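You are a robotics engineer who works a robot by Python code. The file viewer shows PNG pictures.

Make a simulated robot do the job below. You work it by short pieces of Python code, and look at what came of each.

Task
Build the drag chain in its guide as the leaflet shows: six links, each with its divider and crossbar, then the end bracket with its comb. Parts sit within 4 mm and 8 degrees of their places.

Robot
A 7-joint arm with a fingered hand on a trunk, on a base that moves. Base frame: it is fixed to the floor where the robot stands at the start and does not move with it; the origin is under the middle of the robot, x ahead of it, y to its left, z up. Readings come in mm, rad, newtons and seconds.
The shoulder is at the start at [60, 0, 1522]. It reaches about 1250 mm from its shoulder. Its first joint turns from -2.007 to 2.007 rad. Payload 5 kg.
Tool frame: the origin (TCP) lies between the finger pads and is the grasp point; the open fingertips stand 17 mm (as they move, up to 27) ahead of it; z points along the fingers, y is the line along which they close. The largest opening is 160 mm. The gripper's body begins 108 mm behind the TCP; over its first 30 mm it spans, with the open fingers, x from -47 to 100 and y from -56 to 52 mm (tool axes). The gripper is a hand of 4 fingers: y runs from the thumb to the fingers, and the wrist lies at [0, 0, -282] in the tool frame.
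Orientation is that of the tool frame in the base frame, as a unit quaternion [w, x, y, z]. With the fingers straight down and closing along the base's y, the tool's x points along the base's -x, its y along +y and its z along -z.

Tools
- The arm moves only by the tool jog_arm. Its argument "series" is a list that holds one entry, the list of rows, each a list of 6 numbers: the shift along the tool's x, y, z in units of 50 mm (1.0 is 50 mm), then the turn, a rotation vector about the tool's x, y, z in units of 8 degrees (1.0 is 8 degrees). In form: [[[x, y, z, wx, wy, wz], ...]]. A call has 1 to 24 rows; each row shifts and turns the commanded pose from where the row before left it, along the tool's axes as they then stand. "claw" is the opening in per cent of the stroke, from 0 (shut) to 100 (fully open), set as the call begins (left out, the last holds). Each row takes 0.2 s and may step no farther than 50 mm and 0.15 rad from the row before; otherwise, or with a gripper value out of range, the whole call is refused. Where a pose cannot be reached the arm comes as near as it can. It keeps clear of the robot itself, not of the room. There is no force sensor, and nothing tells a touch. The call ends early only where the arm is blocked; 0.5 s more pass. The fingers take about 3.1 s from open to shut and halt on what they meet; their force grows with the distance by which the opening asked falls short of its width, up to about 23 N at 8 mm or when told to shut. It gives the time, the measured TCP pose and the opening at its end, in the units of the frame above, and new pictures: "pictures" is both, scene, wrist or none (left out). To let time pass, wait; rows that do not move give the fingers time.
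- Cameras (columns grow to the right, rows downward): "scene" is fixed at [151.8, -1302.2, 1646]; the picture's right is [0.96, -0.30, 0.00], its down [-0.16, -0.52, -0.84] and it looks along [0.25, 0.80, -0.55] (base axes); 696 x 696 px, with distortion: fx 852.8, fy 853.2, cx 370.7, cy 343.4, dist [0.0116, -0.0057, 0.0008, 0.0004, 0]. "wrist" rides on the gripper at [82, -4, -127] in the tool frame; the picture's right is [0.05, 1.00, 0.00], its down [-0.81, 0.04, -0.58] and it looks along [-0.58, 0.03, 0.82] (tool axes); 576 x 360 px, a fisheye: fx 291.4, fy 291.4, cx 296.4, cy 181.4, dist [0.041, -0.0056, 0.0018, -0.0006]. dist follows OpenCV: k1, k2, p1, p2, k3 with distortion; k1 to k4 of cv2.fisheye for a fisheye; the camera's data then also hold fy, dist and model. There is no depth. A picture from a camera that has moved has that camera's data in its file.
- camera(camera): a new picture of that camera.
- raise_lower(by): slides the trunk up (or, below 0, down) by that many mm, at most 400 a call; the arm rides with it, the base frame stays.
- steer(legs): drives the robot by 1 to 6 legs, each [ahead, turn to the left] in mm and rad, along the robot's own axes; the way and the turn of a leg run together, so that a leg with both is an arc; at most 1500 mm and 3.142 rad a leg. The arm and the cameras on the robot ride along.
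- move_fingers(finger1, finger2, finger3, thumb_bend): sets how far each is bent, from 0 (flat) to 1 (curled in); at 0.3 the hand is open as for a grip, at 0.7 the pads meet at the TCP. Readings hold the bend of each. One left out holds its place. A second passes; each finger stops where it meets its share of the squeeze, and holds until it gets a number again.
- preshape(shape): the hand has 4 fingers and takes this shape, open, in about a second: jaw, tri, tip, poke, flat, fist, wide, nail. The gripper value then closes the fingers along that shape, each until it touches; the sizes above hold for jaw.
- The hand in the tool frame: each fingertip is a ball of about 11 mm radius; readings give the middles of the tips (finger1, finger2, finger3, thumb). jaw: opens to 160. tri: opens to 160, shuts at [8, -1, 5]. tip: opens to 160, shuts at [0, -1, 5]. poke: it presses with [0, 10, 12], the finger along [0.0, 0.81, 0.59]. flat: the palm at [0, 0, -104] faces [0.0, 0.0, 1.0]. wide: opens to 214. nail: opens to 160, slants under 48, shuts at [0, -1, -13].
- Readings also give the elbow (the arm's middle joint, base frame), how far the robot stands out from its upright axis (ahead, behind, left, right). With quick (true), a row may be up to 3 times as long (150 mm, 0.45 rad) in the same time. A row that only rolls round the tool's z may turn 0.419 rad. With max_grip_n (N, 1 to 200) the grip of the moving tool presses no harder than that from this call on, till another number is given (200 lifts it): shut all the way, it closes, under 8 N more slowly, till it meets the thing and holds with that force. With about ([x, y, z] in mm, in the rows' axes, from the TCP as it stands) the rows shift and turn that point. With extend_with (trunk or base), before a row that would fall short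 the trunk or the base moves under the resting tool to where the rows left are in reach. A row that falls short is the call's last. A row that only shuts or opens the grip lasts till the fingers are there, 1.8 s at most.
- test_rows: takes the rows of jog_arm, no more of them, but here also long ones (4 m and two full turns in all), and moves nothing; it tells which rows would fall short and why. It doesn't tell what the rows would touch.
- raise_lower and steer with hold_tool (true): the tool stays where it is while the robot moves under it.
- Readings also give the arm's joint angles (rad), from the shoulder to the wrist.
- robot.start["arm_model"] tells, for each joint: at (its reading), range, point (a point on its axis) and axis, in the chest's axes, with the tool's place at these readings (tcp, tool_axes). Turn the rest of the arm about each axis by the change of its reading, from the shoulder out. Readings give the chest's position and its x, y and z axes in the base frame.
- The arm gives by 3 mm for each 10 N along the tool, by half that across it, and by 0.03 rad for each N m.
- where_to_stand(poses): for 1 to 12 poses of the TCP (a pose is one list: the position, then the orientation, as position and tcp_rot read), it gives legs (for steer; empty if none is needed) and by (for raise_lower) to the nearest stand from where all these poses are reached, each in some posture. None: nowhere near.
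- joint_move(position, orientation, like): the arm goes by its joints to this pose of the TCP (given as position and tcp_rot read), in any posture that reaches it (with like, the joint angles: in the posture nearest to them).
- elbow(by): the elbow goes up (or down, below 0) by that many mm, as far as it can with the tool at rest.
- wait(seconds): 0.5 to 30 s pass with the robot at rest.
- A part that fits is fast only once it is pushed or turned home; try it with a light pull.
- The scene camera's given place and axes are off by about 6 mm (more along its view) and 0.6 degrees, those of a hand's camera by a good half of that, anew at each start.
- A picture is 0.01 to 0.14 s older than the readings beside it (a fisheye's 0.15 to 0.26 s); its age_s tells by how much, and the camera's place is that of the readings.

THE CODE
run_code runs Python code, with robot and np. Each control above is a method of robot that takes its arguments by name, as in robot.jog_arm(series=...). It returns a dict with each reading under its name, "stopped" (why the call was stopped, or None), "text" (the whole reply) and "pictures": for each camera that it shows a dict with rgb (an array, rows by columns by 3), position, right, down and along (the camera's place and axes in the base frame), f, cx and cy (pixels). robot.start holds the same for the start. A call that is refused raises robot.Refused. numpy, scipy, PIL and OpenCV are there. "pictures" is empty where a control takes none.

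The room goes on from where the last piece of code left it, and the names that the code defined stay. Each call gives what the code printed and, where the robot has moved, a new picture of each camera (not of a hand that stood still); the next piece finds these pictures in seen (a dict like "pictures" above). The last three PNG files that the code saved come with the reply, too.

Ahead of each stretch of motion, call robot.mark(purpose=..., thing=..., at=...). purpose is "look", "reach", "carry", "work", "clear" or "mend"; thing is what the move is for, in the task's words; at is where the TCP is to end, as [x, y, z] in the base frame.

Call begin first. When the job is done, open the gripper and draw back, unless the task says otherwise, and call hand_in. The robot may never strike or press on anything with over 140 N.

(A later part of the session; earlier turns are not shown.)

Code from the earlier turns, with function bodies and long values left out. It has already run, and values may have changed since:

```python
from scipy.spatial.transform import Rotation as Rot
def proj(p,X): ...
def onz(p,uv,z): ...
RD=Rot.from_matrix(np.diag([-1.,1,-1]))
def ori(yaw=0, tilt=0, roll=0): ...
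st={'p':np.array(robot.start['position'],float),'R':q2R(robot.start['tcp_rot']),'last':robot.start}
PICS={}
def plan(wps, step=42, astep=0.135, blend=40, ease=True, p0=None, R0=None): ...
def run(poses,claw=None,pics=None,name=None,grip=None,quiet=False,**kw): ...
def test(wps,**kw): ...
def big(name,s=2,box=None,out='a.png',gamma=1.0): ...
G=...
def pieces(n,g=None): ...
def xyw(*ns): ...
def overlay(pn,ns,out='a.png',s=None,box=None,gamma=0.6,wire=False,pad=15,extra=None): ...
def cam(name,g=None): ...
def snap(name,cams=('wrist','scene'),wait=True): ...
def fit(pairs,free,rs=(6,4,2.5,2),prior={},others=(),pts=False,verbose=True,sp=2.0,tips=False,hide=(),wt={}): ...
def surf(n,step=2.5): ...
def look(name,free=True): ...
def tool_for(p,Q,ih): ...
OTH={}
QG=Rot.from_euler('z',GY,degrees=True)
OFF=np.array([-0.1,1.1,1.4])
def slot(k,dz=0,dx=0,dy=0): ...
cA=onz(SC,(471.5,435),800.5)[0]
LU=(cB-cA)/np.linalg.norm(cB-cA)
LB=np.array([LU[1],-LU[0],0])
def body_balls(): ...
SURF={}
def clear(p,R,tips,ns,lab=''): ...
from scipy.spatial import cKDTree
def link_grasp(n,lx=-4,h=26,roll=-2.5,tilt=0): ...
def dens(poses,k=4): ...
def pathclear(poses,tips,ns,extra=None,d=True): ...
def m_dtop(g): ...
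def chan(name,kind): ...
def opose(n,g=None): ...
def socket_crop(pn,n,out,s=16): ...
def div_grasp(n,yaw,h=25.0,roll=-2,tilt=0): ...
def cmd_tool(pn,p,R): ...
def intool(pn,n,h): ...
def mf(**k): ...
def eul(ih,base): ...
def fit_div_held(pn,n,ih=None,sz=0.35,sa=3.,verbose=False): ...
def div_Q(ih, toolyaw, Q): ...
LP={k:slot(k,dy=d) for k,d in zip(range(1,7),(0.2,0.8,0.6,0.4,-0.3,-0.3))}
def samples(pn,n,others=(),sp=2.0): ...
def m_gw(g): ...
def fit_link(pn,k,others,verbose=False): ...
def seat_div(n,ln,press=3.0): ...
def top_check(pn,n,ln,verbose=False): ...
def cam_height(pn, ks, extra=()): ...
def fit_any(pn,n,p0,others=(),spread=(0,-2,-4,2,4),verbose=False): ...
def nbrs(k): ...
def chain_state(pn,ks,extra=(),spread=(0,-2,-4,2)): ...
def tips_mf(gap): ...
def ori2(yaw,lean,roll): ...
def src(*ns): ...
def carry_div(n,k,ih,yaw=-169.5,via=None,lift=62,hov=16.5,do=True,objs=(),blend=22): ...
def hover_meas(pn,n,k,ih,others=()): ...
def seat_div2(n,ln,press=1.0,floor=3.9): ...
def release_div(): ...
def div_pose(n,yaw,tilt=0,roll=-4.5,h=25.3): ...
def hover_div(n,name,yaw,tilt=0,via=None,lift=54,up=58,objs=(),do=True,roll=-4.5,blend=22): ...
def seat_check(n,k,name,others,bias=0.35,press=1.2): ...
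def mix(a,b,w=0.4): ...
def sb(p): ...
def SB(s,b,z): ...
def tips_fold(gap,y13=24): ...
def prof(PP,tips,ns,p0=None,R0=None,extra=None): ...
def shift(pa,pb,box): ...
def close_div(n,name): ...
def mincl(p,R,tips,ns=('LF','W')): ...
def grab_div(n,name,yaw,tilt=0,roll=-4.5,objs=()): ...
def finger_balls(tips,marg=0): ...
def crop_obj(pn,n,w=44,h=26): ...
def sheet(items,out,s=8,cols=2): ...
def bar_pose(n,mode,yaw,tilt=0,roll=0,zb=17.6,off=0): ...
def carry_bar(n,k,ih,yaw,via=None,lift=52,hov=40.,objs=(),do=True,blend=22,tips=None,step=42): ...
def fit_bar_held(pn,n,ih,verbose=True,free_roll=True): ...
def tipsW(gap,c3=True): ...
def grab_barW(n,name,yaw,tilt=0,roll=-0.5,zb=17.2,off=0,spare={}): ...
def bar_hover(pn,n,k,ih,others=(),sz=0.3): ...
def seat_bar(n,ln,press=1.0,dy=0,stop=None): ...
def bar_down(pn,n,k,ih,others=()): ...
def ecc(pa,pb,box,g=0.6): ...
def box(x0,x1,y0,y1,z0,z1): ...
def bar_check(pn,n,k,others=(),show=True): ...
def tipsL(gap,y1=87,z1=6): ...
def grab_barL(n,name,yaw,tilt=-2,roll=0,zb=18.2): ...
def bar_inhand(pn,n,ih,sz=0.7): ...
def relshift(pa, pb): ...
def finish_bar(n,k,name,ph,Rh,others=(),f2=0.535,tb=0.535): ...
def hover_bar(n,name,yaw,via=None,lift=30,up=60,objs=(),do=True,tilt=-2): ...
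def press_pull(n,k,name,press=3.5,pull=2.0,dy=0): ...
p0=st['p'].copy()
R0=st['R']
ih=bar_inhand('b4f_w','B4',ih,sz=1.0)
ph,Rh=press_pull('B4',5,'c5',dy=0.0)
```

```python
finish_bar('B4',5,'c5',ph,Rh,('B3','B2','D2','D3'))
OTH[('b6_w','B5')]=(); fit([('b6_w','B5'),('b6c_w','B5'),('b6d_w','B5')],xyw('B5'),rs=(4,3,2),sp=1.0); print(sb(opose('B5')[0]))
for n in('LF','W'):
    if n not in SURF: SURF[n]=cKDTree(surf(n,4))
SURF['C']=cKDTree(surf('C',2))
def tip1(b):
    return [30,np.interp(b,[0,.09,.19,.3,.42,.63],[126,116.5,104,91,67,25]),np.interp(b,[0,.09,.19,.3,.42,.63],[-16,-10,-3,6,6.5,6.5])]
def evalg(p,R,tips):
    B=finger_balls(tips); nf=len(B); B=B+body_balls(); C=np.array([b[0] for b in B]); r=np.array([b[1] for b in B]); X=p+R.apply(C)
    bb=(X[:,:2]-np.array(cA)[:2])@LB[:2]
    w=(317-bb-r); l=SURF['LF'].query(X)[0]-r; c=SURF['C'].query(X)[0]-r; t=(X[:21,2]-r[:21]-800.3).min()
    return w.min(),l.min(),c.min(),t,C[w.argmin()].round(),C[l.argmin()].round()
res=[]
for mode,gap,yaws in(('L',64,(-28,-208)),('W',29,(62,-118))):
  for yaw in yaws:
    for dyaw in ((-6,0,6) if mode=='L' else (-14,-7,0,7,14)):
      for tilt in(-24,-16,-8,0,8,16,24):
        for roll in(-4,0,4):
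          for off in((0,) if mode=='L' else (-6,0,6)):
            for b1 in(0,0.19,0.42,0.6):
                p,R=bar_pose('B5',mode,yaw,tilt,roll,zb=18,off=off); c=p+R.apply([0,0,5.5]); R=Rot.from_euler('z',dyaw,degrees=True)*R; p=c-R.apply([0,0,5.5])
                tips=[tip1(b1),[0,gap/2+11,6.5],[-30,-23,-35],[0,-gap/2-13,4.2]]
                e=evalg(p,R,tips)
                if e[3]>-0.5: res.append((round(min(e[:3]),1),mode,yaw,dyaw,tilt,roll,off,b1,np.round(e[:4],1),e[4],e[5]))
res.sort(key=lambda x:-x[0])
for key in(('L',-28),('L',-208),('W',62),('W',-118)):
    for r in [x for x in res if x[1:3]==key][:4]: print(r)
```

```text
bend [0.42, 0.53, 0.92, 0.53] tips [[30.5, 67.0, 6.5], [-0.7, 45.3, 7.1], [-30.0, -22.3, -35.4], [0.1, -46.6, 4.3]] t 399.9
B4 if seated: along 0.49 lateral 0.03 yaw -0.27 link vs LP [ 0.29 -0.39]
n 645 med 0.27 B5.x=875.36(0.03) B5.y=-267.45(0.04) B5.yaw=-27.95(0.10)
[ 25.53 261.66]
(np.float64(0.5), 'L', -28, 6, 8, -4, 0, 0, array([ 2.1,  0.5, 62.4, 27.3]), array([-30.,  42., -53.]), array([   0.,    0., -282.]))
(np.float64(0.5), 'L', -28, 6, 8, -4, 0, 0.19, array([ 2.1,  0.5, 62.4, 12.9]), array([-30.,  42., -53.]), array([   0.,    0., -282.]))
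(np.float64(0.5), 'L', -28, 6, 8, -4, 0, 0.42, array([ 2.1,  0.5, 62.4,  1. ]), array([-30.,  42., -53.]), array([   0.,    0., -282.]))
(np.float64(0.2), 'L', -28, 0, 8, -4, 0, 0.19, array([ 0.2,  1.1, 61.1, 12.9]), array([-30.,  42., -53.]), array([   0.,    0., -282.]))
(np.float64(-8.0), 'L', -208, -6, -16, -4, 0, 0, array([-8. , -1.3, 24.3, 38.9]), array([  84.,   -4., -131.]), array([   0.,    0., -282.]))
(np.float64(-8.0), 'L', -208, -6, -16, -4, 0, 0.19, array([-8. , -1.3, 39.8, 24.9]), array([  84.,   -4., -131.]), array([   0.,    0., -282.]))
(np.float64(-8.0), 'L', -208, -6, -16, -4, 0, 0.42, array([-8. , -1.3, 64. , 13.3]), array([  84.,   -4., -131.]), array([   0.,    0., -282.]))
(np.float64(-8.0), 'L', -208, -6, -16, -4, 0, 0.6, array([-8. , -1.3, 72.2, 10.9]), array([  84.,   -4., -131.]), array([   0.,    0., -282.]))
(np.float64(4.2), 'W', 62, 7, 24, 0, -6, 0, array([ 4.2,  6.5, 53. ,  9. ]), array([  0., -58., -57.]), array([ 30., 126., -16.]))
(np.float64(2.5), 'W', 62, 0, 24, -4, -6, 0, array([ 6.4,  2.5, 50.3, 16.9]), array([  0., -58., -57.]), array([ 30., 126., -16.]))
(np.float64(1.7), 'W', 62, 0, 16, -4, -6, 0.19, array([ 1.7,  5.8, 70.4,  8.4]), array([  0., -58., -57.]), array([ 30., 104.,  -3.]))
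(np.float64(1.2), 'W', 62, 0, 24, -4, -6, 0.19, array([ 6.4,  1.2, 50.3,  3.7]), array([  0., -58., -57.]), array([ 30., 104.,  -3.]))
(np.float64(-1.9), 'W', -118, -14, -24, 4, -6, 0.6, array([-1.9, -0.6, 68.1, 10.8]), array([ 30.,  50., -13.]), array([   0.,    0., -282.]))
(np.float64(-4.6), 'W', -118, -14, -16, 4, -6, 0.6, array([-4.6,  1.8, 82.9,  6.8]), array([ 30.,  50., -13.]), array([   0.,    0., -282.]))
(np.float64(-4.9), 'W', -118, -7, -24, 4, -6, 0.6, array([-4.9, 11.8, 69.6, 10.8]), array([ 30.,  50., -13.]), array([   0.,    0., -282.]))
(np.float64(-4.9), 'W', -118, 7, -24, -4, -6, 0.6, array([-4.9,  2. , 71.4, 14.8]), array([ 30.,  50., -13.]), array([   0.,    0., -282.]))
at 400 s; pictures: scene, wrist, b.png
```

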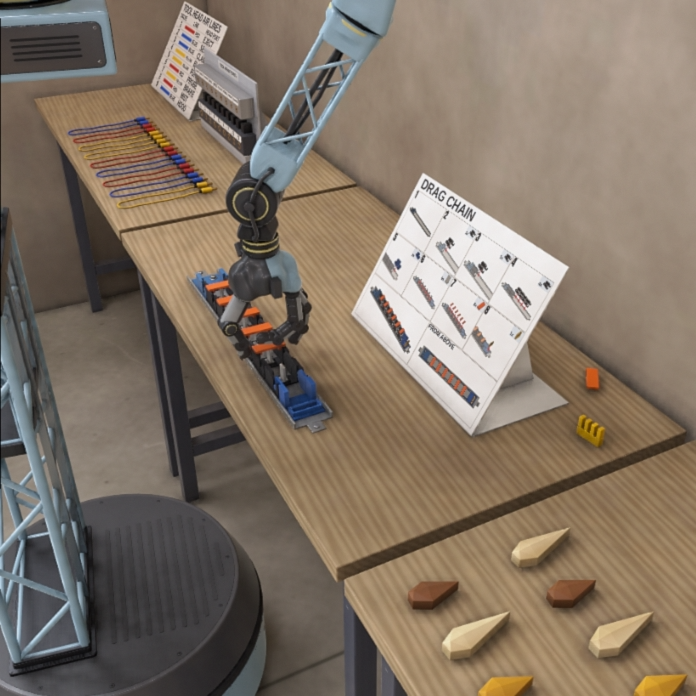

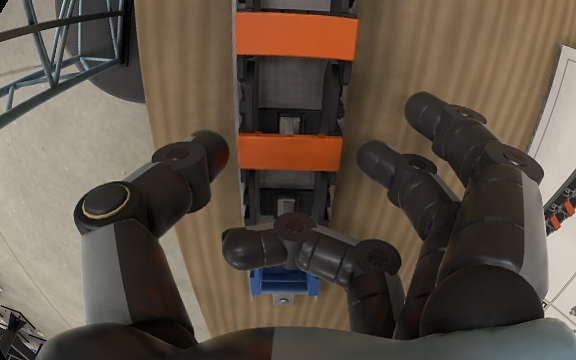

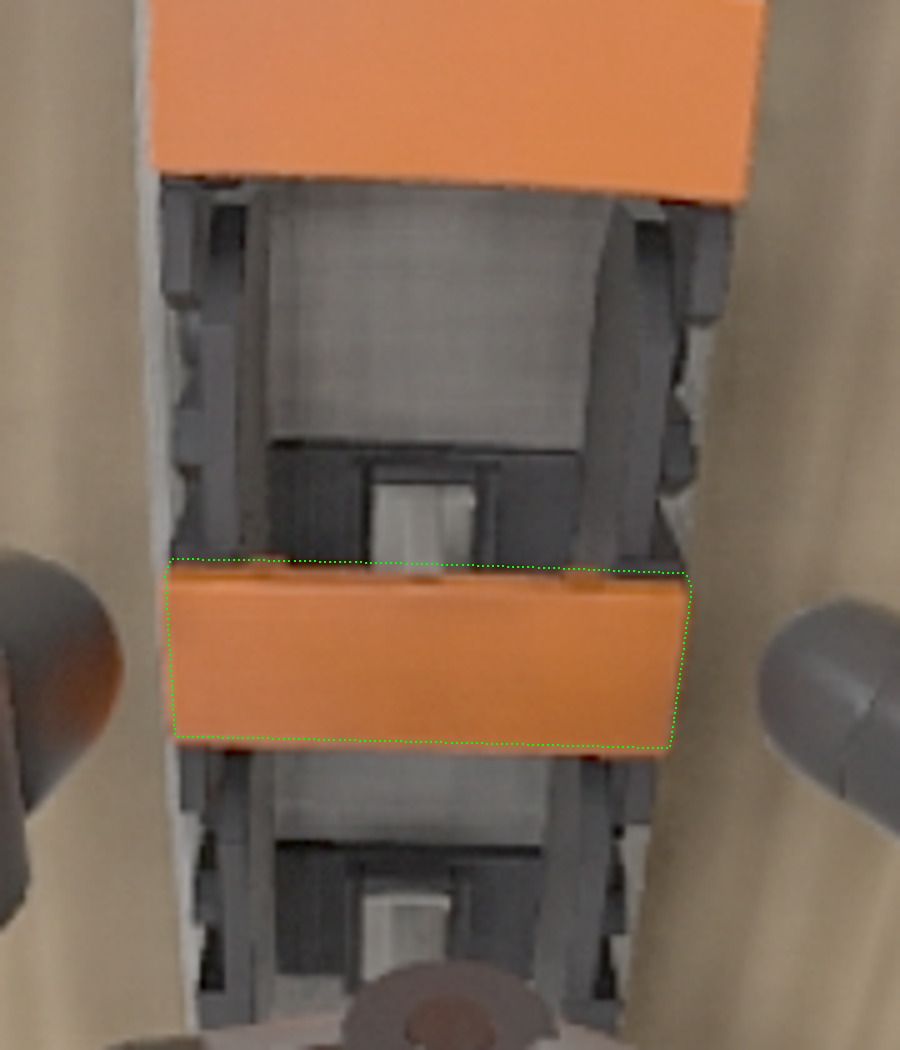

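```python
import inspect
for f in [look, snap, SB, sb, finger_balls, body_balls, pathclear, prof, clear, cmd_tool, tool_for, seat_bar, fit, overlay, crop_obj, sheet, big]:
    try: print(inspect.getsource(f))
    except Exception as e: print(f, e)
print(OFF, LB, cA, list(SURF.keys()))
snap('now0')
from PIL import Image
Image.fromarray(PICS['now0_s']['rgb']).resize((1392,1392),Image.LANCZOS).save('a.png')
Image.fromarray(PICS['now0_w']['rgb']).resize((1152,720),Image.LANCZOS).save('b.png')
```

```text
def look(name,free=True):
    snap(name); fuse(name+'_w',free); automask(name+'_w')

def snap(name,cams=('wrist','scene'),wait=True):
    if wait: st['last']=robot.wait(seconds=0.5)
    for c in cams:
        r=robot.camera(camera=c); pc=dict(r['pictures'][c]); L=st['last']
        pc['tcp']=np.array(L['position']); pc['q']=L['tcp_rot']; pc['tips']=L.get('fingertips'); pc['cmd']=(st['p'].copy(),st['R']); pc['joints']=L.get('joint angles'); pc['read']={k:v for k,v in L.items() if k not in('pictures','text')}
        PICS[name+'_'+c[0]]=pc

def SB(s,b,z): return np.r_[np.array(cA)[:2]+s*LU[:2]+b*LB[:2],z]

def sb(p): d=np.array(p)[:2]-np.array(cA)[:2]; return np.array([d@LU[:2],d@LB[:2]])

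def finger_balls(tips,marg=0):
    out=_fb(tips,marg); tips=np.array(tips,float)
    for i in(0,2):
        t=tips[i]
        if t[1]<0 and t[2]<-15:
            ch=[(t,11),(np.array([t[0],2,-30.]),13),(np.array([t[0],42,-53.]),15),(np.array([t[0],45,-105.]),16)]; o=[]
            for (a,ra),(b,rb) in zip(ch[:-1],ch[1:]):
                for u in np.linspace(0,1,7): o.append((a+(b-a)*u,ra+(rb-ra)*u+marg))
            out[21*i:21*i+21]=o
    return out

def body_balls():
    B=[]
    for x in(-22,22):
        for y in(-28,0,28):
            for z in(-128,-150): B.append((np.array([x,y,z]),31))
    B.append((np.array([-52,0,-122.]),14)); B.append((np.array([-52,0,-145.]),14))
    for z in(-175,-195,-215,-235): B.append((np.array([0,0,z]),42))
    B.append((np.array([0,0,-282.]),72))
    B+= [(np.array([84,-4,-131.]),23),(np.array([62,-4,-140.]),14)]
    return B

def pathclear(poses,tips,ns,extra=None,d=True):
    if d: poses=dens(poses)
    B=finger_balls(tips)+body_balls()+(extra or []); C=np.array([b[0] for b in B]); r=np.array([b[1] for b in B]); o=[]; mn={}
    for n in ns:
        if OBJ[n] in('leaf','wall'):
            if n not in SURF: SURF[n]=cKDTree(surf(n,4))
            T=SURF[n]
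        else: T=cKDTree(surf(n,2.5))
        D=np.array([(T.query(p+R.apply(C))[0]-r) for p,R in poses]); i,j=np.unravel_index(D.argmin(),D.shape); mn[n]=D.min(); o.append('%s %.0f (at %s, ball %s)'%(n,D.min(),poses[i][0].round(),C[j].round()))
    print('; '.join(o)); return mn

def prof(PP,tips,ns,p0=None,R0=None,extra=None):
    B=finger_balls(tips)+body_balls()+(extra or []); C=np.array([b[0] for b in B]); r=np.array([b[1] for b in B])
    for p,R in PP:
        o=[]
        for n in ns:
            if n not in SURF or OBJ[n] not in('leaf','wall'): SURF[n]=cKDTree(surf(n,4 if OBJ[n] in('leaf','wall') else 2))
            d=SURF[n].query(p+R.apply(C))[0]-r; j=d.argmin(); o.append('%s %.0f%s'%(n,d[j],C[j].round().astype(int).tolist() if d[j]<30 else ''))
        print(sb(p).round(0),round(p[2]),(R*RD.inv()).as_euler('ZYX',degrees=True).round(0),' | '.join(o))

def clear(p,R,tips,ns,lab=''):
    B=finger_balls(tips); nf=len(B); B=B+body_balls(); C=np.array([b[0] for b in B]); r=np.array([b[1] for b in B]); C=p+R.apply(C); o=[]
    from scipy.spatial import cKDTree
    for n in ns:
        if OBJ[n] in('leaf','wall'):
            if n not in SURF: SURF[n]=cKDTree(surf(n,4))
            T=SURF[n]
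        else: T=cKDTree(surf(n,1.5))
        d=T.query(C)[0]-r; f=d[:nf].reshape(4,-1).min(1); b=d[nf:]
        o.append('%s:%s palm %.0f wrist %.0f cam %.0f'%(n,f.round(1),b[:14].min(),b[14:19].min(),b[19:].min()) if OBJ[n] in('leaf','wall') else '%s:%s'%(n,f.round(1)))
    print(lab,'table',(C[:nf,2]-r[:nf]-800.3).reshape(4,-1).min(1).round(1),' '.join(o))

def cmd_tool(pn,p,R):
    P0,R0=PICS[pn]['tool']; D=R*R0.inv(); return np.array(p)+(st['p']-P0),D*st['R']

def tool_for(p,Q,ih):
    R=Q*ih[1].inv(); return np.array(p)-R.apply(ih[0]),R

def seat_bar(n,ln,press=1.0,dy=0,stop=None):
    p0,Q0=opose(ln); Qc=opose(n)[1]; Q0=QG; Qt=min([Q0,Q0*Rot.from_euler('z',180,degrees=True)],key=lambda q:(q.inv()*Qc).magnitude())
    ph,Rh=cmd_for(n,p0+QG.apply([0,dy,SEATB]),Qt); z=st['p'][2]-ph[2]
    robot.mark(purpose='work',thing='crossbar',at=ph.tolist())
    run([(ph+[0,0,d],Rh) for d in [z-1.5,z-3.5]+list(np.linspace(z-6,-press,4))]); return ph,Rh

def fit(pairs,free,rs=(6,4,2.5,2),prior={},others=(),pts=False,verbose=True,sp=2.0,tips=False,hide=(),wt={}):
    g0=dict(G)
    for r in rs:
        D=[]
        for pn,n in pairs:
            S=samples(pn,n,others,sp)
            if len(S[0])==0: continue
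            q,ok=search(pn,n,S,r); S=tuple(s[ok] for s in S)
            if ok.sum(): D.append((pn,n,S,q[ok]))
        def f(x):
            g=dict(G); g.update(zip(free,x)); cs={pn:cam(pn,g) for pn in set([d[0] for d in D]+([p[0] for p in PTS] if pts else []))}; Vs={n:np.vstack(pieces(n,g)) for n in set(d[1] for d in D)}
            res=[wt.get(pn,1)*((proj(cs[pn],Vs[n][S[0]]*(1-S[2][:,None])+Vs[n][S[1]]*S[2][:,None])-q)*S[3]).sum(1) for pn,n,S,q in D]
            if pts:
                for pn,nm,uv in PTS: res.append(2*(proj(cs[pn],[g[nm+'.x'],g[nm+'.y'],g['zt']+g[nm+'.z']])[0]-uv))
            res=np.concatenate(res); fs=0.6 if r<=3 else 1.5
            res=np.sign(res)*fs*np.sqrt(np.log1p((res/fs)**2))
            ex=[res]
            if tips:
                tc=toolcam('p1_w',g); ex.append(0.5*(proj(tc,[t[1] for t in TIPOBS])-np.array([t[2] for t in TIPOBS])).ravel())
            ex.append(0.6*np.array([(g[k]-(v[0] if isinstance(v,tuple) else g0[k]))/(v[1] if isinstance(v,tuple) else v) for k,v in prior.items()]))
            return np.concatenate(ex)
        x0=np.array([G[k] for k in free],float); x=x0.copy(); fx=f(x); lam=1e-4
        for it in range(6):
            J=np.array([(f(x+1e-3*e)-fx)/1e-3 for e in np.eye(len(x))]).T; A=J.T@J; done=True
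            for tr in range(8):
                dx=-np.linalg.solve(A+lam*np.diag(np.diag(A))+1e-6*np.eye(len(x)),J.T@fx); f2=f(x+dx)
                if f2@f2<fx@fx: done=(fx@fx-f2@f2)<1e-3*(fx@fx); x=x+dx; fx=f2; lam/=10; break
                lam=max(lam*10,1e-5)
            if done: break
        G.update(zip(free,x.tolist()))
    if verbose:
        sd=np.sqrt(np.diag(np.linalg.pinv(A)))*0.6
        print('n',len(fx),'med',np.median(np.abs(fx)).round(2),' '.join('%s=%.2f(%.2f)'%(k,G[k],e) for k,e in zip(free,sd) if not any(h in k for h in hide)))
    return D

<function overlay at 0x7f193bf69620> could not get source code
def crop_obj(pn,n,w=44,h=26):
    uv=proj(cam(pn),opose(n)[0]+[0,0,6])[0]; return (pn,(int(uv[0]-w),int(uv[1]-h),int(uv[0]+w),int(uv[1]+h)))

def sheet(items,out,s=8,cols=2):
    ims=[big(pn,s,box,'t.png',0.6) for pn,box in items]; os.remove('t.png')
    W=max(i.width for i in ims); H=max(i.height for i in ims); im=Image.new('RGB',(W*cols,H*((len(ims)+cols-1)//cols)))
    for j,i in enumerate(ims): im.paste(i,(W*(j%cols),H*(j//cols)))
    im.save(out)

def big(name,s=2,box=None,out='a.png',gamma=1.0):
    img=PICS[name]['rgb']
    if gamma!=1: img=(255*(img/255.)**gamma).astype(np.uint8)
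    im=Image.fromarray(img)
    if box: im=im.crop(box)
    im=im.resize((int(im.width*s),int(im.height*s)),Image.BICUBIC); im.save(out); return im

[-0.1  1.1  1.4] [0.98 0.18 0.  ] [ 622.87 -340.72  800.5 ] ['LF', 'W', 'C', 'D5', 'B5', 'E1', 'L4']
at 401 s; pictures: scene, wrist, a.png, b.png
```

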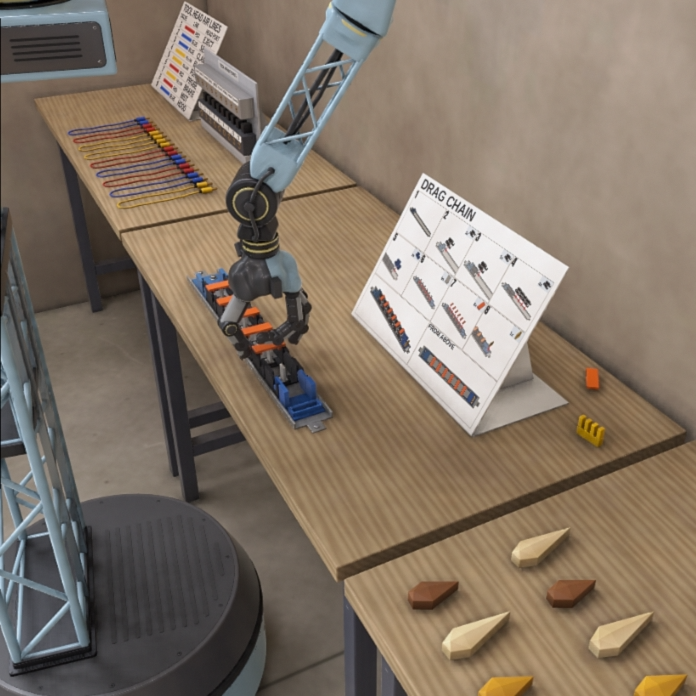

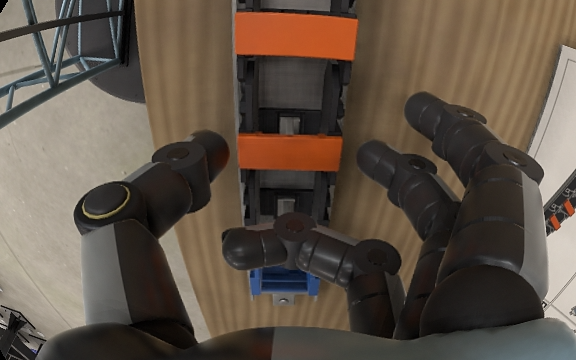

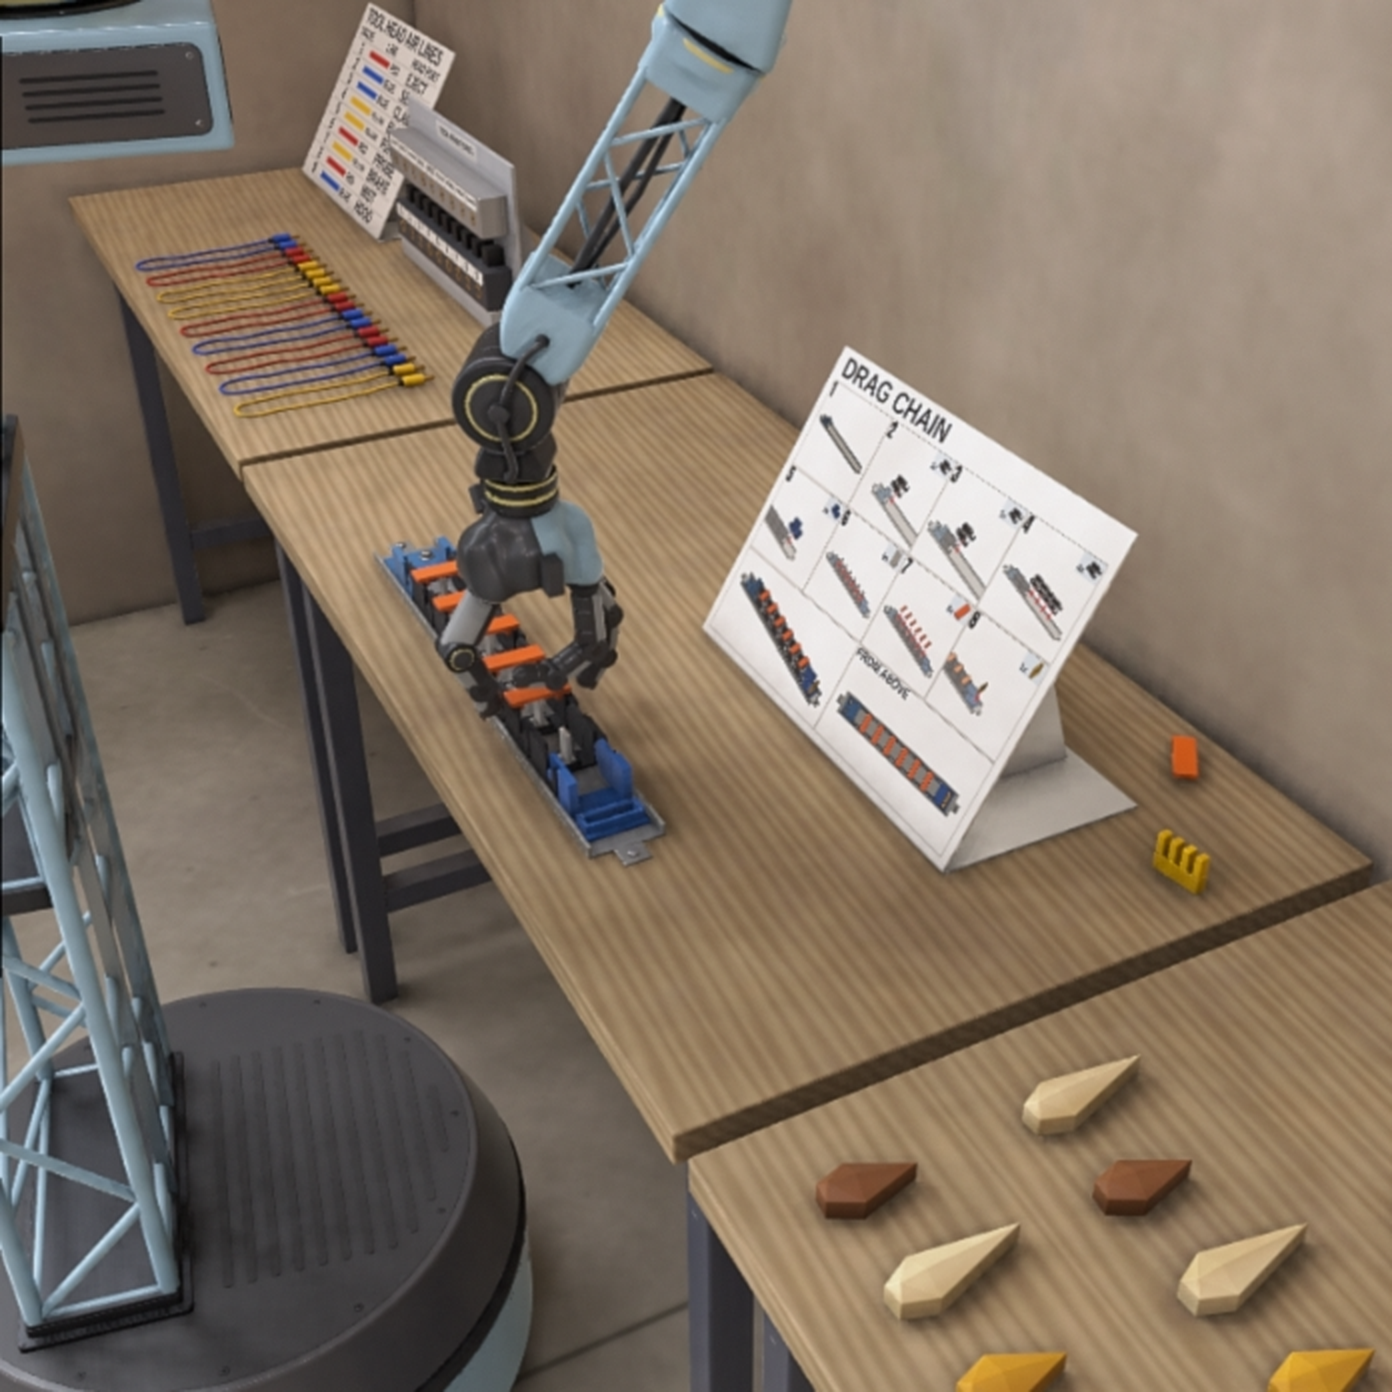

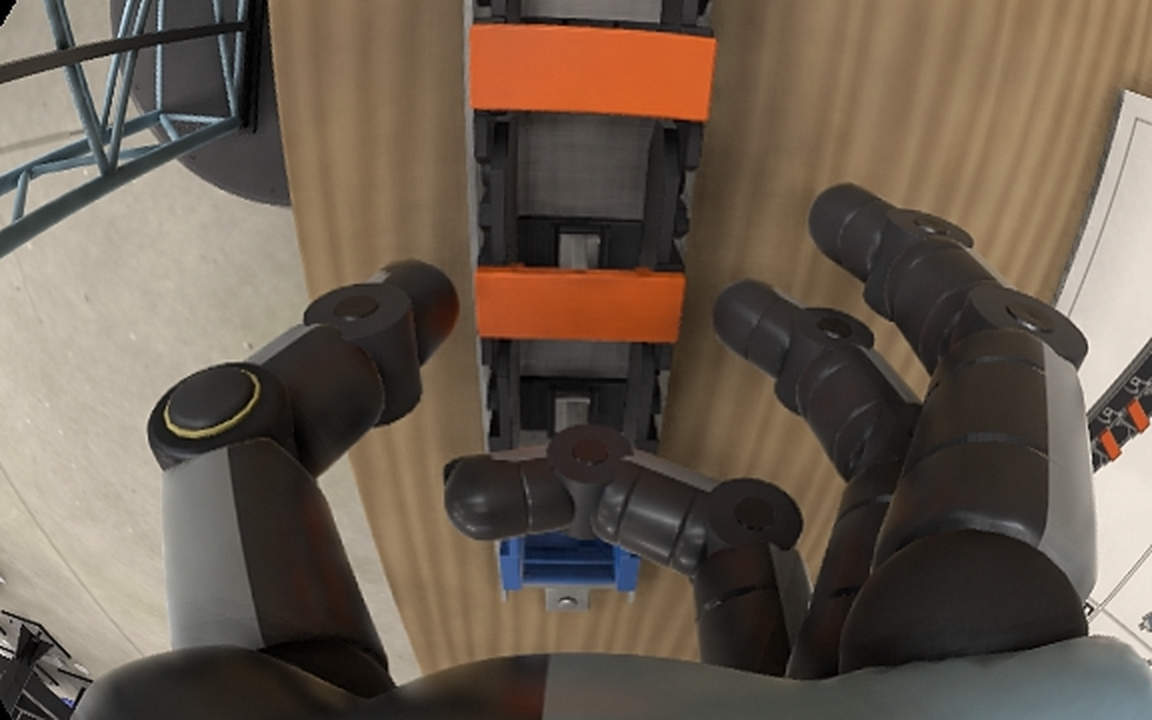

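```python
print([k for k in PICS.keys()][-200:])
print(G['B5.x'],G['B5.y'],G['B5.yaw'],opose('B5'))
```

```text
['k7_s', 'k7b_w', 'k7b_s', 'r7_w', 'r7_s', 'd1_w', 'd1_s', 'd1b_w', 'd1b_s', 'd1c_w', 'd1c_s', 'e1_w', 'e1_s', 'e1b_w', 'e1b_s', 'e1c_w', 'e1c_s', 'e1d_w', 'e1d_s', 'e1e_w', 'e1e_s', 'e1f_w', 'e1f_s', 'e1g_w', 'e1g_s', 'e1h_w', 'e1h_s', 'e1i_w', 'e1i_s', 'e1j_w', 'e1j_s', 'e1k_w', 'e1k_s', 'cur_w', 'cur_s', 'd2_w', 'd2_s', 'd2b_w', 'd2b_s', 'd2c_w', 'd2c_s', 'e2_w', 'e2_s', 'e2b_w', 'e2b_s', 'e2c_w', 'e2c_s', 'd3_w', 'd3_s', 'd3b_w', 'd3b_s', 'd3c_w', 'd3c_s', 'e3_w', 'e3_s', 'e3b_w', 'e3b_s', 'd4_w', 'd4_s', 'd4b_w', 'd4b_s', 'd4c_w', 'd4c_s', 'e4_w', 'e4_s', 'e4b_w', 'e4b_s', 'm5_w', 'm5_s', 'd5_w', 'd5_s', 'd5b_w', 'd5b_s', 'd5c_w', 'd5c_s', 'e5_w', 'e5_s', 'e5a_w', 'e5a_s', 'osc0_w', 'osc1_w', 'osc2_w', 'osc3_w', 'osc4_w', 'e5b_w', 'e5b_s', 'e5c_w', 'e5c_s', 'e5d_w', 'e5d_s', 'm6_w', 'm6_s', 'd6_w', 'd6_s', 'd6b_w', 'd6b_s', 'd6c_w', 'd6c_s', 'e6_w', 'e6_s', 'e6b_w', 'e6b_s', 'e6c_w', 'e6c_s', 'b1_w', 'b1_s', 'b1c_w', 'b1c_s', 'c1_w', 'c1_s', 'c1b_w', 'c1b_s', 'c1c_w', 'c1c_s', 'c1d_w', 'c1d_s', 'c1e_w', 'c1e_s', 'b6_w', 'b6_s', 'b6c_w', 'b6c_s', 'b6d_w', 'b6d_s', 'b6e_w', 'b6e_s', 'b6f_w', 'b6f_s', 'c2_w', 'c2_s', 'c2b_w', 'c2b_s', 'c2c_w', 'c2c_s', 'c2d_w', 'c2d_s', 'c2e_w', 'c2e_s', 't1_w', 't1_s', 't2_w', 't2_s', 't3_w', 't3_s', 'c2f_w', 'c2f_s', 't4_w', 't4_s', 't5_w', 't5_s', 't6_w', 't6_s', 't7_w', 't7_s', 'b2_w', 'b2_s', 'b2c_w', 'b2c_s', 'b2d_w', 'b2d_s', 'c3_w', 'c3_s', 'c3b_w', 'c3b_s', 'c3c_w', 'c3c_s', 'c3d_w', 'c3d_s', 'b3_w', 'b3_s', 'b3c_w', 'b3c_s', 'c4_w', 'c4_s', 'c4b_w', 'c4b_s', 'c4c_w', 'c4c_s', 'c4d_w', 'c4d_s', 'b4_w', 'b4_s', 'b4c_w', 'b4c_s', 'b4d_w', 'b4d_s', 'b4e_w', 'b4e_s', 'b4f_w', 'b4f_s', 'c5_w', 'c5_s', 'c5b_w', 'c5b_s', 'c5c_w',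 'c5c_s', 'c5d_w', 'c5d_s', 'now0_w', 'now0_s']
875.3598161401976 -267.4469655292808 -27.95171956689027 (array([ 875.36, -267.45,  800.32]), Rotation.from_matrix(array([[ 0.88,  0.47,  0.  ],
                            [-0.47,  0.88, -0.  ],
                            [-0.  ,  0.  ,  1.  ]])))
at 401 s; pictures: none, as the robot has not moved
```

```python
def poseA(yaw,tilt,roll,o,zc=12.3):
    R=ori(yaw,tilt,roll); c=opose('B5')[0]+[0,0,zc]
    return c-R.apply([0,o,5.5]),R
res=[]
for yaw in(-40,-34,-28,-22,-16):
  for tilt in(0,3,6,9,12):
    for roll in(-3,0,3):
      for o in(0,10,18,24,28):
        for b1 in(0.19,0.3,0.42):
            p,R=poseA(yaw,tilt,roll,o); h=28+5
            tips=[tip1(b1),[0,o+h+11,6.5],[-30,-23,-35],[0,o-h-13,4.2]]
            w,l,c,t,cw,cl=evalg(p,R,tips)
            if t>1.0: res.append((min(w,l),yaw,tilt,roll,o,b1,w,l,c,t,cw,cl))
res.sort(key=lambda r:-r[0])
for r in res[:25]: print(np.round(r[:10],1),r[10],r[11])
print()
for r in [r for r in res if r[1]==-28 and r[3]==0][:8]: print(np.round(r[:10],1),r[10],r[11])
```

```text
[ 11.4 -16.    3.   -3.   28.    0.2  11.4  11.6  58.   12.2] [-30.  42. -53.] [   0.    0. -282.]
[ 11.4 -16.    3.   -3.   28.    0.3  11.4  11.6  58.    2.5] [-30.  42. -53.] [   0.    0. -282.]
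[ 11.4 -16.    6.    3.   28.    0.2  11.4  12.1  64.1   2.7] [-30.  42. -53.] [   0.    0. -282.]
[  9.8 -28.    3.    0.   28.    0.2   9.8  13.3  54.9   8.2] [ -30.   45. -105.] [  84.   -4. -131.]
[  9.8 -22.    3.    0.   28.    0.2   9.8  16.6  57.7   8.2] [ -30.   45. -105.] [   0.    0. -282.]
[  9.7 -22.    3.   -3.   24.    0.2   9.7  10.6  55.1  12.4] [-30.  42. -53.] [   0.    0. -282.]
[  9.7 -22.    3.   -3.   24.    0.3   9.7  10.6  55.1   2.8] [-30.  42. -53.] [   0.    0. -282.]
[  9.7 -22.    3.   -3.   24.    0.4   9.7  10.6  55.1   1. ] [-30.  42. -53.] [   0.    0. -282.]
[  9.7 -16.    3.   -3.   24.    0.2   9.7  13.1  59.6  12.4] [-30.  42. -53.] [   0.    0. -282.]
[  9.7 -16.    3.   -3.   24.    0.3   9.7  13.1  59.6   2.8] [-30.  42. -53.] [   0.    0. -282.]
[  9.7 -16.    3.   -3.   24.    0.4   9.7  13.1  59.6   1. ] [-30.  42. -53.] [   0.    0. -282.]
[  9.6 -16.    6.    3.   24.    0.2   9.6  13.6  65.6   2.5] [-30.  42. -53.] [   0.    0. -282.]
[  9.3 -16.    3.    0.   28.    0.2   9.3  18.1  62.    8.2] [   0.    0. -282.] [   0.    0. -282.]
[  9.2 -22.    6.    3.   28.    0.2  11.1   9.2  60.8   2.7] [-30.  42. -53.] [  84.   -4. -131.]
[  8.9 -28.    0.   -3.   28.    0.2   8.9  17.1  51.1  13.8] [ -30.   45. -105.] [   0.    0. -282.]
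[  8.9 -28.    0.   -3.   28.    0.3   8.9  17.1  51.1   4.1] [ -30.   45. -105.] [   0.    0. -282.]
[  8.9 -28.    0.   -3.   28.    0.4   8.9  17.1  51.1   2.4] [ -30.   45. -105.] [   0.    0. -282.]
[  8.8 -34.    0.   -3.   28.    0.2   8.8  13.9  49.1  13.8] [  0.  77. -16.] [   0.    0. -282.]
[  8.8 -34.    0.   -3.   28.    0.3   8.8  13.9  49.1   4.1] [  0.  77. -16.] [   0.    0. -282.]
[  8.8 -34.    0.   -3.   28.    0.4   8.8  13.9  49.1   2.4] [  0.  77. -16.] [   0.    0. -282.]
[  8.8 -34.    3.    0.   28.    0.2   8.8  11.5  53.7   8.2] [  0.  77. -16.] [  84.   -4. -131.]
[  8.6 -22.    3.   -3.   28.    0.2  11.8   8.6  53.3  12.2] [-30.  42. -53.] [   0.    0. -282.]
[  8.6 -22.    3.   -3.   28.    0.3  11.8   8.6  53.3   2.5] [-30.  42. -53.] [   0.    0. -282.]
[  8.4 -28.    3.   -3.   24.    0.2  10.1   8.4  52.2  12.4] [-30.  42. -53.] [   0.    0. -282.]
[  8.4 -28.    3.   -3.   24.    0.3  10.1   8.4  52.2   2.8] [-30.  42. -53.] [   0.    0. -282.]

[  9.8 -28.    3.    0.   28.    0.2   9.8  13.3  54.9   8.2] [ -30.   45. -105.] [  84.   -4. -131.]
[  7.3 -28.    3.    0.   24.    0.2   7.3  13.3  56.9   8.2] [ -30.   45. -105.] [  84.   -4. -131.]
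[  6.7 -28.    6.    0.   18.    0.2   6.8   6.7  58.8   6.6] [-30.  42. -53.] [  84.   -4. -131.]
[  5.7 -28.    6.    0.   24.    0.2  10.6   5.7  55.9   6.6] [-30.  42. -53.] [  84.   -4. -131.]
[  4.4 -28.    6.    0.   28.    0.2  13.1   4.4  54.    6.6] [-30.  42. -53.] [   0.    0. -282.]
[  3.6 -28.    3.    0.   18.    0.2   3.6  14.2  59.7   8.2] [ -30.   45. -105.] [  84.   -4. -131.]
[  3.  -28.    9.    0.   10.    0.2   4.4   3.   61.5   5. ] [-30.  42. -53.] [   0.    0. -282.]
[  1.8 -28.    6.    0.   10.    0.2   1.8   9.7  62.3   6.6] [-30.  42. -53.] [  84.   -4. -131.]
at 401 s; pictures: none, as the robot has not moved
```

```python
cs=cam('now0_s')
for uv in[(686,431),(640,397),(356,186),(380,203)]:
    P=onz(cs,np.array([uv],float),800.3); print(uv,np.round(P,1),sb(np.ravel(P)).round(1))
tA=[tip1(0.19),[0,67,6.5],[-30,-23,-35],[0,-46.6,4.3]]
for tilt in(3,4,5):
  for roll in(0,-1,-2):
    p,R=poseA(-27,tilt,roll,24); print(tilt,roll,np.round(evalg(p,R,tA)[:4],1),sb(p).round(),p.round(1))
p,R=poseA(-27,4,-1,24)
W=[(st['p']+[0,0,38],st['R']),(np.array([500,-330,892.]),ori(-50,-2)),(SB(-125,-10,888),ori(-28,-2)),(SB(-150,165,880),ori(-27,0)),(SB(-80,232,872),ori(-27,3)),(p-OFF+[0,0,42],R),(p-OFF+[0,0,26],R)]
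PP=plan(W,blend=45,astep=0.145); print(len(PP))
prof(PP,tA,['LF','W','C','B5','E1'])
print(test(PP[:24]) if len(PP)<=24 else test(PP[::2]+[PP[-1]]))
```

```text
(686, 431) [[ 953.5 -429.9  800.3]] [-148.5  308.6]
(640, 397) [[ 933.5 -328.9  800.3]] [-45.6 307.4]
(356, 186) [[734.3 688.5 800.3]] [991.1 299. ]
(380, 203) [[760.6 567.  800.3]] [866.9 302.5]
3 0 [ 7.4 13.8 46.9  8.2] [  7. 247.] [ 864.2 -288.7  818.1]
3 -1 [ 8.6 13.8 45.5  9.6] [  7. 247.] [ 864.2 -288.8  817.7]
3 -2 [ 9.3 11.7 44.3 11. ] [  7. 247.] [ 864.2 -288.9  817.3]
4 0 [ 8.9 11.2 46.5  7.7] [  7. 247.] [ 864.1 -288.7  818.1]
4 -1 [ 9.5 11.  45.2  9.1] [  7. 247.] [ 864.1 -288.8  817.7]
4 -2 [10.2  8.1 43.9 10.5] [  7. 247.] [ 864.1 -288.8  817.3]
5 0 [ 9.7  8.7 46.2  7.2] [  7. 247.] [ 864.  -288.6  818.1]
5 -1 [10.4  7.4 44.9  8.6] [  7. 247.] [ 864.  -288.7  817.7]
5 -2 [11.   4.5 43.6  9.9] [  7. 247.] [ 864.  -288.8  817.3]
23
[ 329. -207.] 871 [-80.   2.   2.] LF 116 | W 409 | C 478 | B5 476 | E1 72
[ 303. -199.] 887 [-77.   2.   1.] LF 119 | W 402 | C 458 | B5 461 | E1 62
[ 264. -188.] 887 [-73.   2.   1.] LF 111 | W 393 | C 423 | B5 434 | E1 35
[ 225. -176.] 888 [-69.   2.   1.] LF 104 | W 385 | C 389 | B5 407 | E1 33
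[ 186. -164.] 889 [-65.   2.   1.] LF 97 | W 376 | C 356 | B5 381 | E1 41
[ 147. -153.] 890 [-61.   2.   1.] LF 91 | W 369 | C 325 | B5 356 | E1 64
[ 108. -141.] 891 [-57.   2.   0.] LF 84 | W 361 | C 295 | B5 334 | E1 90
[  68. -129.] 891 [-53.   2.   0.] LF 79 | W 354 | C 268 | B5 314 | E1 124
[  31. -114.] 892 [-49.   2.  -0.] LF 71 | W 345 | C 241 | B5 295 | E1 161
[ -4. -93.] 891 [-45.   2.   0.] LF 57 | W 330 | C 210 | B5 272 | E1 186
[-38. -70.] 890 [-40.   2.   0.] LF 43 | W 308 | C 179 | B5 251 | E1 211
[-72. -47.] 889 [-35.   2.   0.] LF 29[30, 104, -3] | W 284 | C 152 | B5 233 | E1 238
[-104.  -22.] 888 [-31.   2.   0.] LF 15[30, 104, -3] | W 259 | C 126 | B5 218 | E1 266
[-126.   12.] 887 [-28.   2.   0.] LF 15[30, 104, -3] | W 226 | C 95 | B5 192 | E1 300
[-134.   52.] 885 [-28.   1.   0.] LF 30 | W 188 | C 61 | B5 159 | E1 334
[-140.   92.] 883 [-27.   1.   0.] LF 52 | W 149 | C 35 | B5 127 | E1 364
[-145.  133.] 881 [-27.   0.   0.] LF 73 | W 111 | C 32 | B5 101 | E1 387
[-136.  172.] 879 [-27.  -1.  -0.] LF 65 | W 75 | C 55 | B5 76 | E1 403
[-110.  203.] 875 [-27.  -2.   0.] LF 37 | W 48 | C 38 | B5 57 | E1 407
[-77. 226.] 871 [-27.  -3.   0.] LF 15[84, -4, -131] | W 27[-30, 45, -105] | C 35 | B5 50 | E1 403
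[-39. 239.] 865 [-27.  -3.   0.] LF 19[84, -4, -131] | W 16[-30, 45, -105] | C 46 | B5 40 | E1 394
[  1. 246.] 859 [-27.  -4.   1.] LF 22[84, -4, -131] | W 10[-30, 42, -53] | C 59 | B5 33 | E1 381
[  6. 247.] 842 [-27.  -4.   1.] LF 16[84, -4, -131] | W 9[-30, 42, -53] | C 55 | B5 19[0, 67, 6] | E1 374
every row is in reach
fingertips at the last pose, as now bent (base frame): [[868.0, -217.0, 836.0], [885.0, -251.0, 838.0], [878.0, -324.0, 881.0], [843.0, -333.0, 840.0]]
None
at 401 s; pictures: scene, wrist
```

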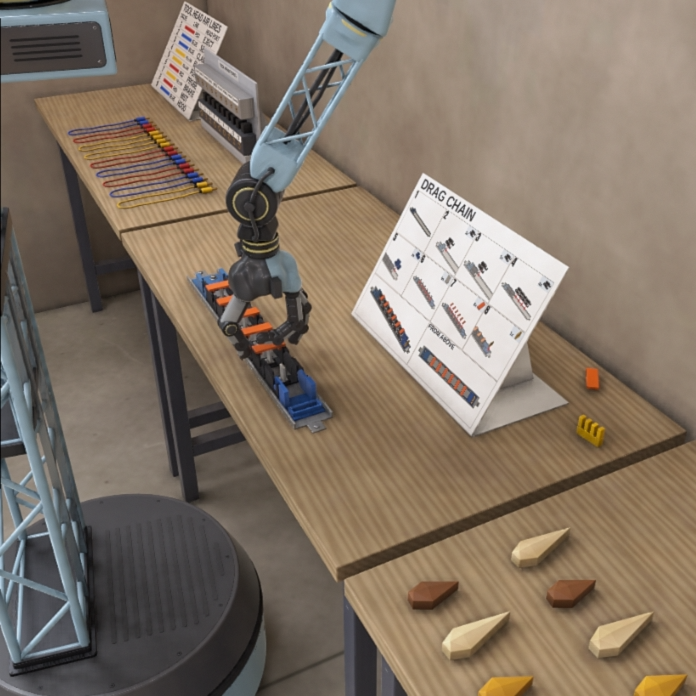

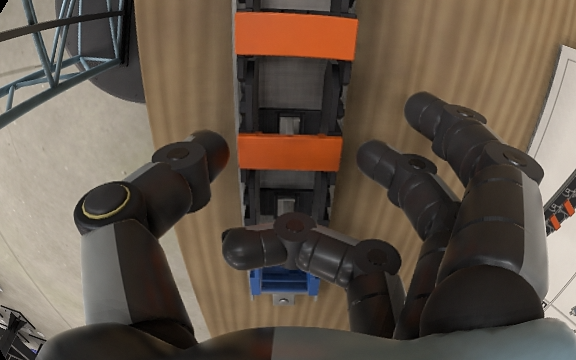

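```python
for k in['m5_w','d5_w','m6_w','d6_w','b6_w','b6c_w']:
    c=PICS[k]; print(k,sb(c['tcp']).round(),c['tcp'][2],(c['cmd'][1]*RD.inv()).as_euler('ZYX',degrees=True).round())
sheet([(k,(0,0,576,360)) for k in['m5_w','d5_w','m6_w','d6_w','b6_w','b6c_w']],'a.png',s=1.3,cols=2)
print(np.array(pieces('W')[0]).round(), [sb(v).round() for v in pieces('W')[0]])
```

```text
m5_w [-85. 226.] 866.3 [-82.   0.   1.]
d5_w [132. 230.] 856.5 [-85.   0.   1.]
m6_w [482. 231.] 864.9 [-30.   2.   4.]
d6_w [261. 233.] 857.0 [-31.   2.   4.]
b6_w [185. 250.] 842.5 [34. -4.  1.]
b6c_w [188. 250.] 820.8 [34. -5.  0.]
[[1016. -720.  780.]
 [ 832.  263.  780.]
 [ 832.  263. 1400.]
 [1016. -720. 1400.]
 [1020. -719.  780.]
 [ 836.  264.  780.]
 [ 836.  264. 1400.]
 [1020. -719. 1400.]] [array([-445.,  317.]), array([555., 317.]), array([555., 317.]), array([-445.,  317.]), array([-445.,  321.]), array([555., 321.]), array([555., 321.]), array([-445.,  321.])]
at 401 s; pictures: a.png
```

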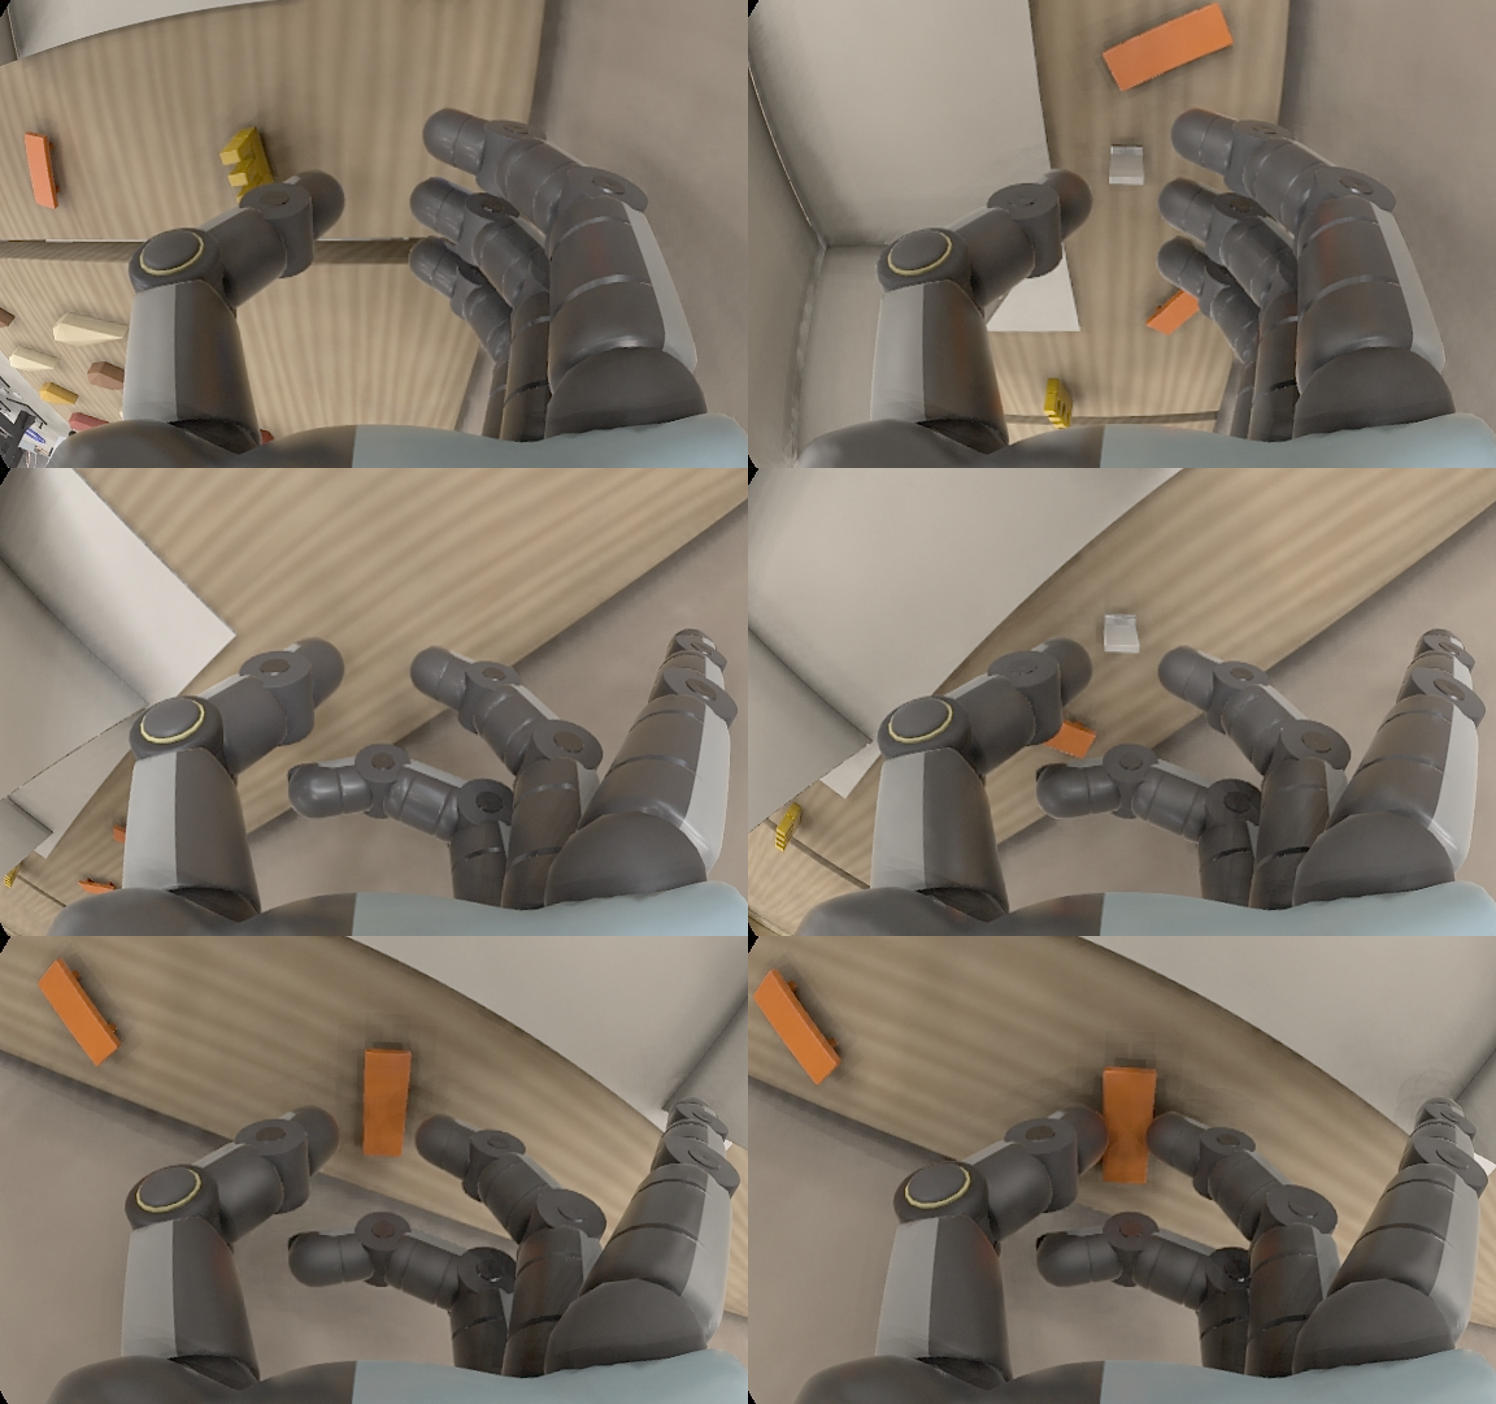

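```python
for k in['m5_w','d5_w','d5b_w','d5c_w','m6_w','d6_w','d6b_w','d6c_w','b6_w','b6c_w','b6d_w','b6e_w','b6f_w']:
    c=PICS[k]; 
    if 'tool' in c:
        P,R=c['tool']; e=evalg(P,R,c['tips']); print(k,np.round(e[:2],1),e[4],e[5],'cmd err',(P-c['cmd'][0]).round(1))
import cv2
def wallscore(a,b,bw,srange,zrange):
    ss,zz=np.meshgrid(np.arange(*srange,1.0),np.arange(*zrange,1.0)); X=np.array(cA)[:2]+ss.reshape(-1,1)*LU[:2]+bw*LB[:2]; X=np.c_[X,zz.ravel()]
    o=[]
    for k in(a,b):
        uv=proj(cam(k),X).astype(np.float32); g=PICS[k]['rgb'].astype(np.float32).mean(2)
        I=cv2.remap(g,uv[:,0].reshape(ss.shape),uv[:,1].reshape(ss.shape),cv2.INTER_LINEAR,borderValue=0); o.append(I)
    return o
for k,uv in[('m5_w',(417,10)),('m5_w',(411,70)),('d5_w',(413,10)),('d5_w',(410,70)),('m6_w',(570,22)),('m6_w',(400,138)),('d6_w',(570,20))]:
    P=onz(cam(k),np.array([uv],float),800.3); print(k,sb(np.ravel(P)).round(1))
```

```text
m5_w [18.6 54.3] [ 30.  56. -54.] [  22.  -28. -150.] cmd err [-0.6  0.2  0.2]
d5_w [14.8 29.8] [ 30.  56. -54.] [   0.    0. -215.] cmd err [ 0.7  0.  -0.1]
d5b_w [15.6 13.3] [ 30.  56. -54.] [  1. -27.   4.] cmd err [0.2 0.2 0.2]
d5c_w [15.5 14.8] [ 30.  56. -54.] [   0.    0. -282.] cmd err [0.3 0.4 0.2]
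m6_w [15.1 39.5] [ 30. 126. -16.] [  22.  -28. -150.] cmd err [ 0.3  1.3 -0.4]
d6_w [12.1 21. ] [ 30. 126. -16.] [  84.   -4. -131.] cmd err [ 0.6 -0.3  0. ]
d6b_w [ 9.7 16.8] [ 30. 126. -16.] [   0.    0. -282.] cmd err [ 0.2 -0.3  0.2]
d6c_w [ 9.6 17.1] [ 30. 126. -16.] [   0.    0. -282.] cmd err [ 0.2 -0.5  0.3]
b6_w [13.8 27.4] [ -22.  -28. -128.] [   0.    0. -282.] cmd err [ 0.2 -1.1 -0.4]
b6c_w [13.4 15.3] [ -22.  -28. -128.] [   0.    0. -282.] cmd err [ 0.2 -1.6  2.8]
b6d_w [13.4 28.6] [ -22.  -28. -128.] [   0.    0. -282.] cmd err [ 0.  -0.9  0. ]
b6e_w [13.5 28.5] [ -22.  -28. -128.] [   0.    0. -282.] cmd err [-0.  -0.9  0. ]
m5_w [ -7.8 308.5]
m5_w [-49.9 309.7]
d5_w [204.9 307.7]
d5_w [165.1 309.2]
m6_w [741.1 304.3]
m6_w [539.8 301.1]
d6_w [510.5 302.1]
at 401 s; pictures: none, as the robot has not moved
```

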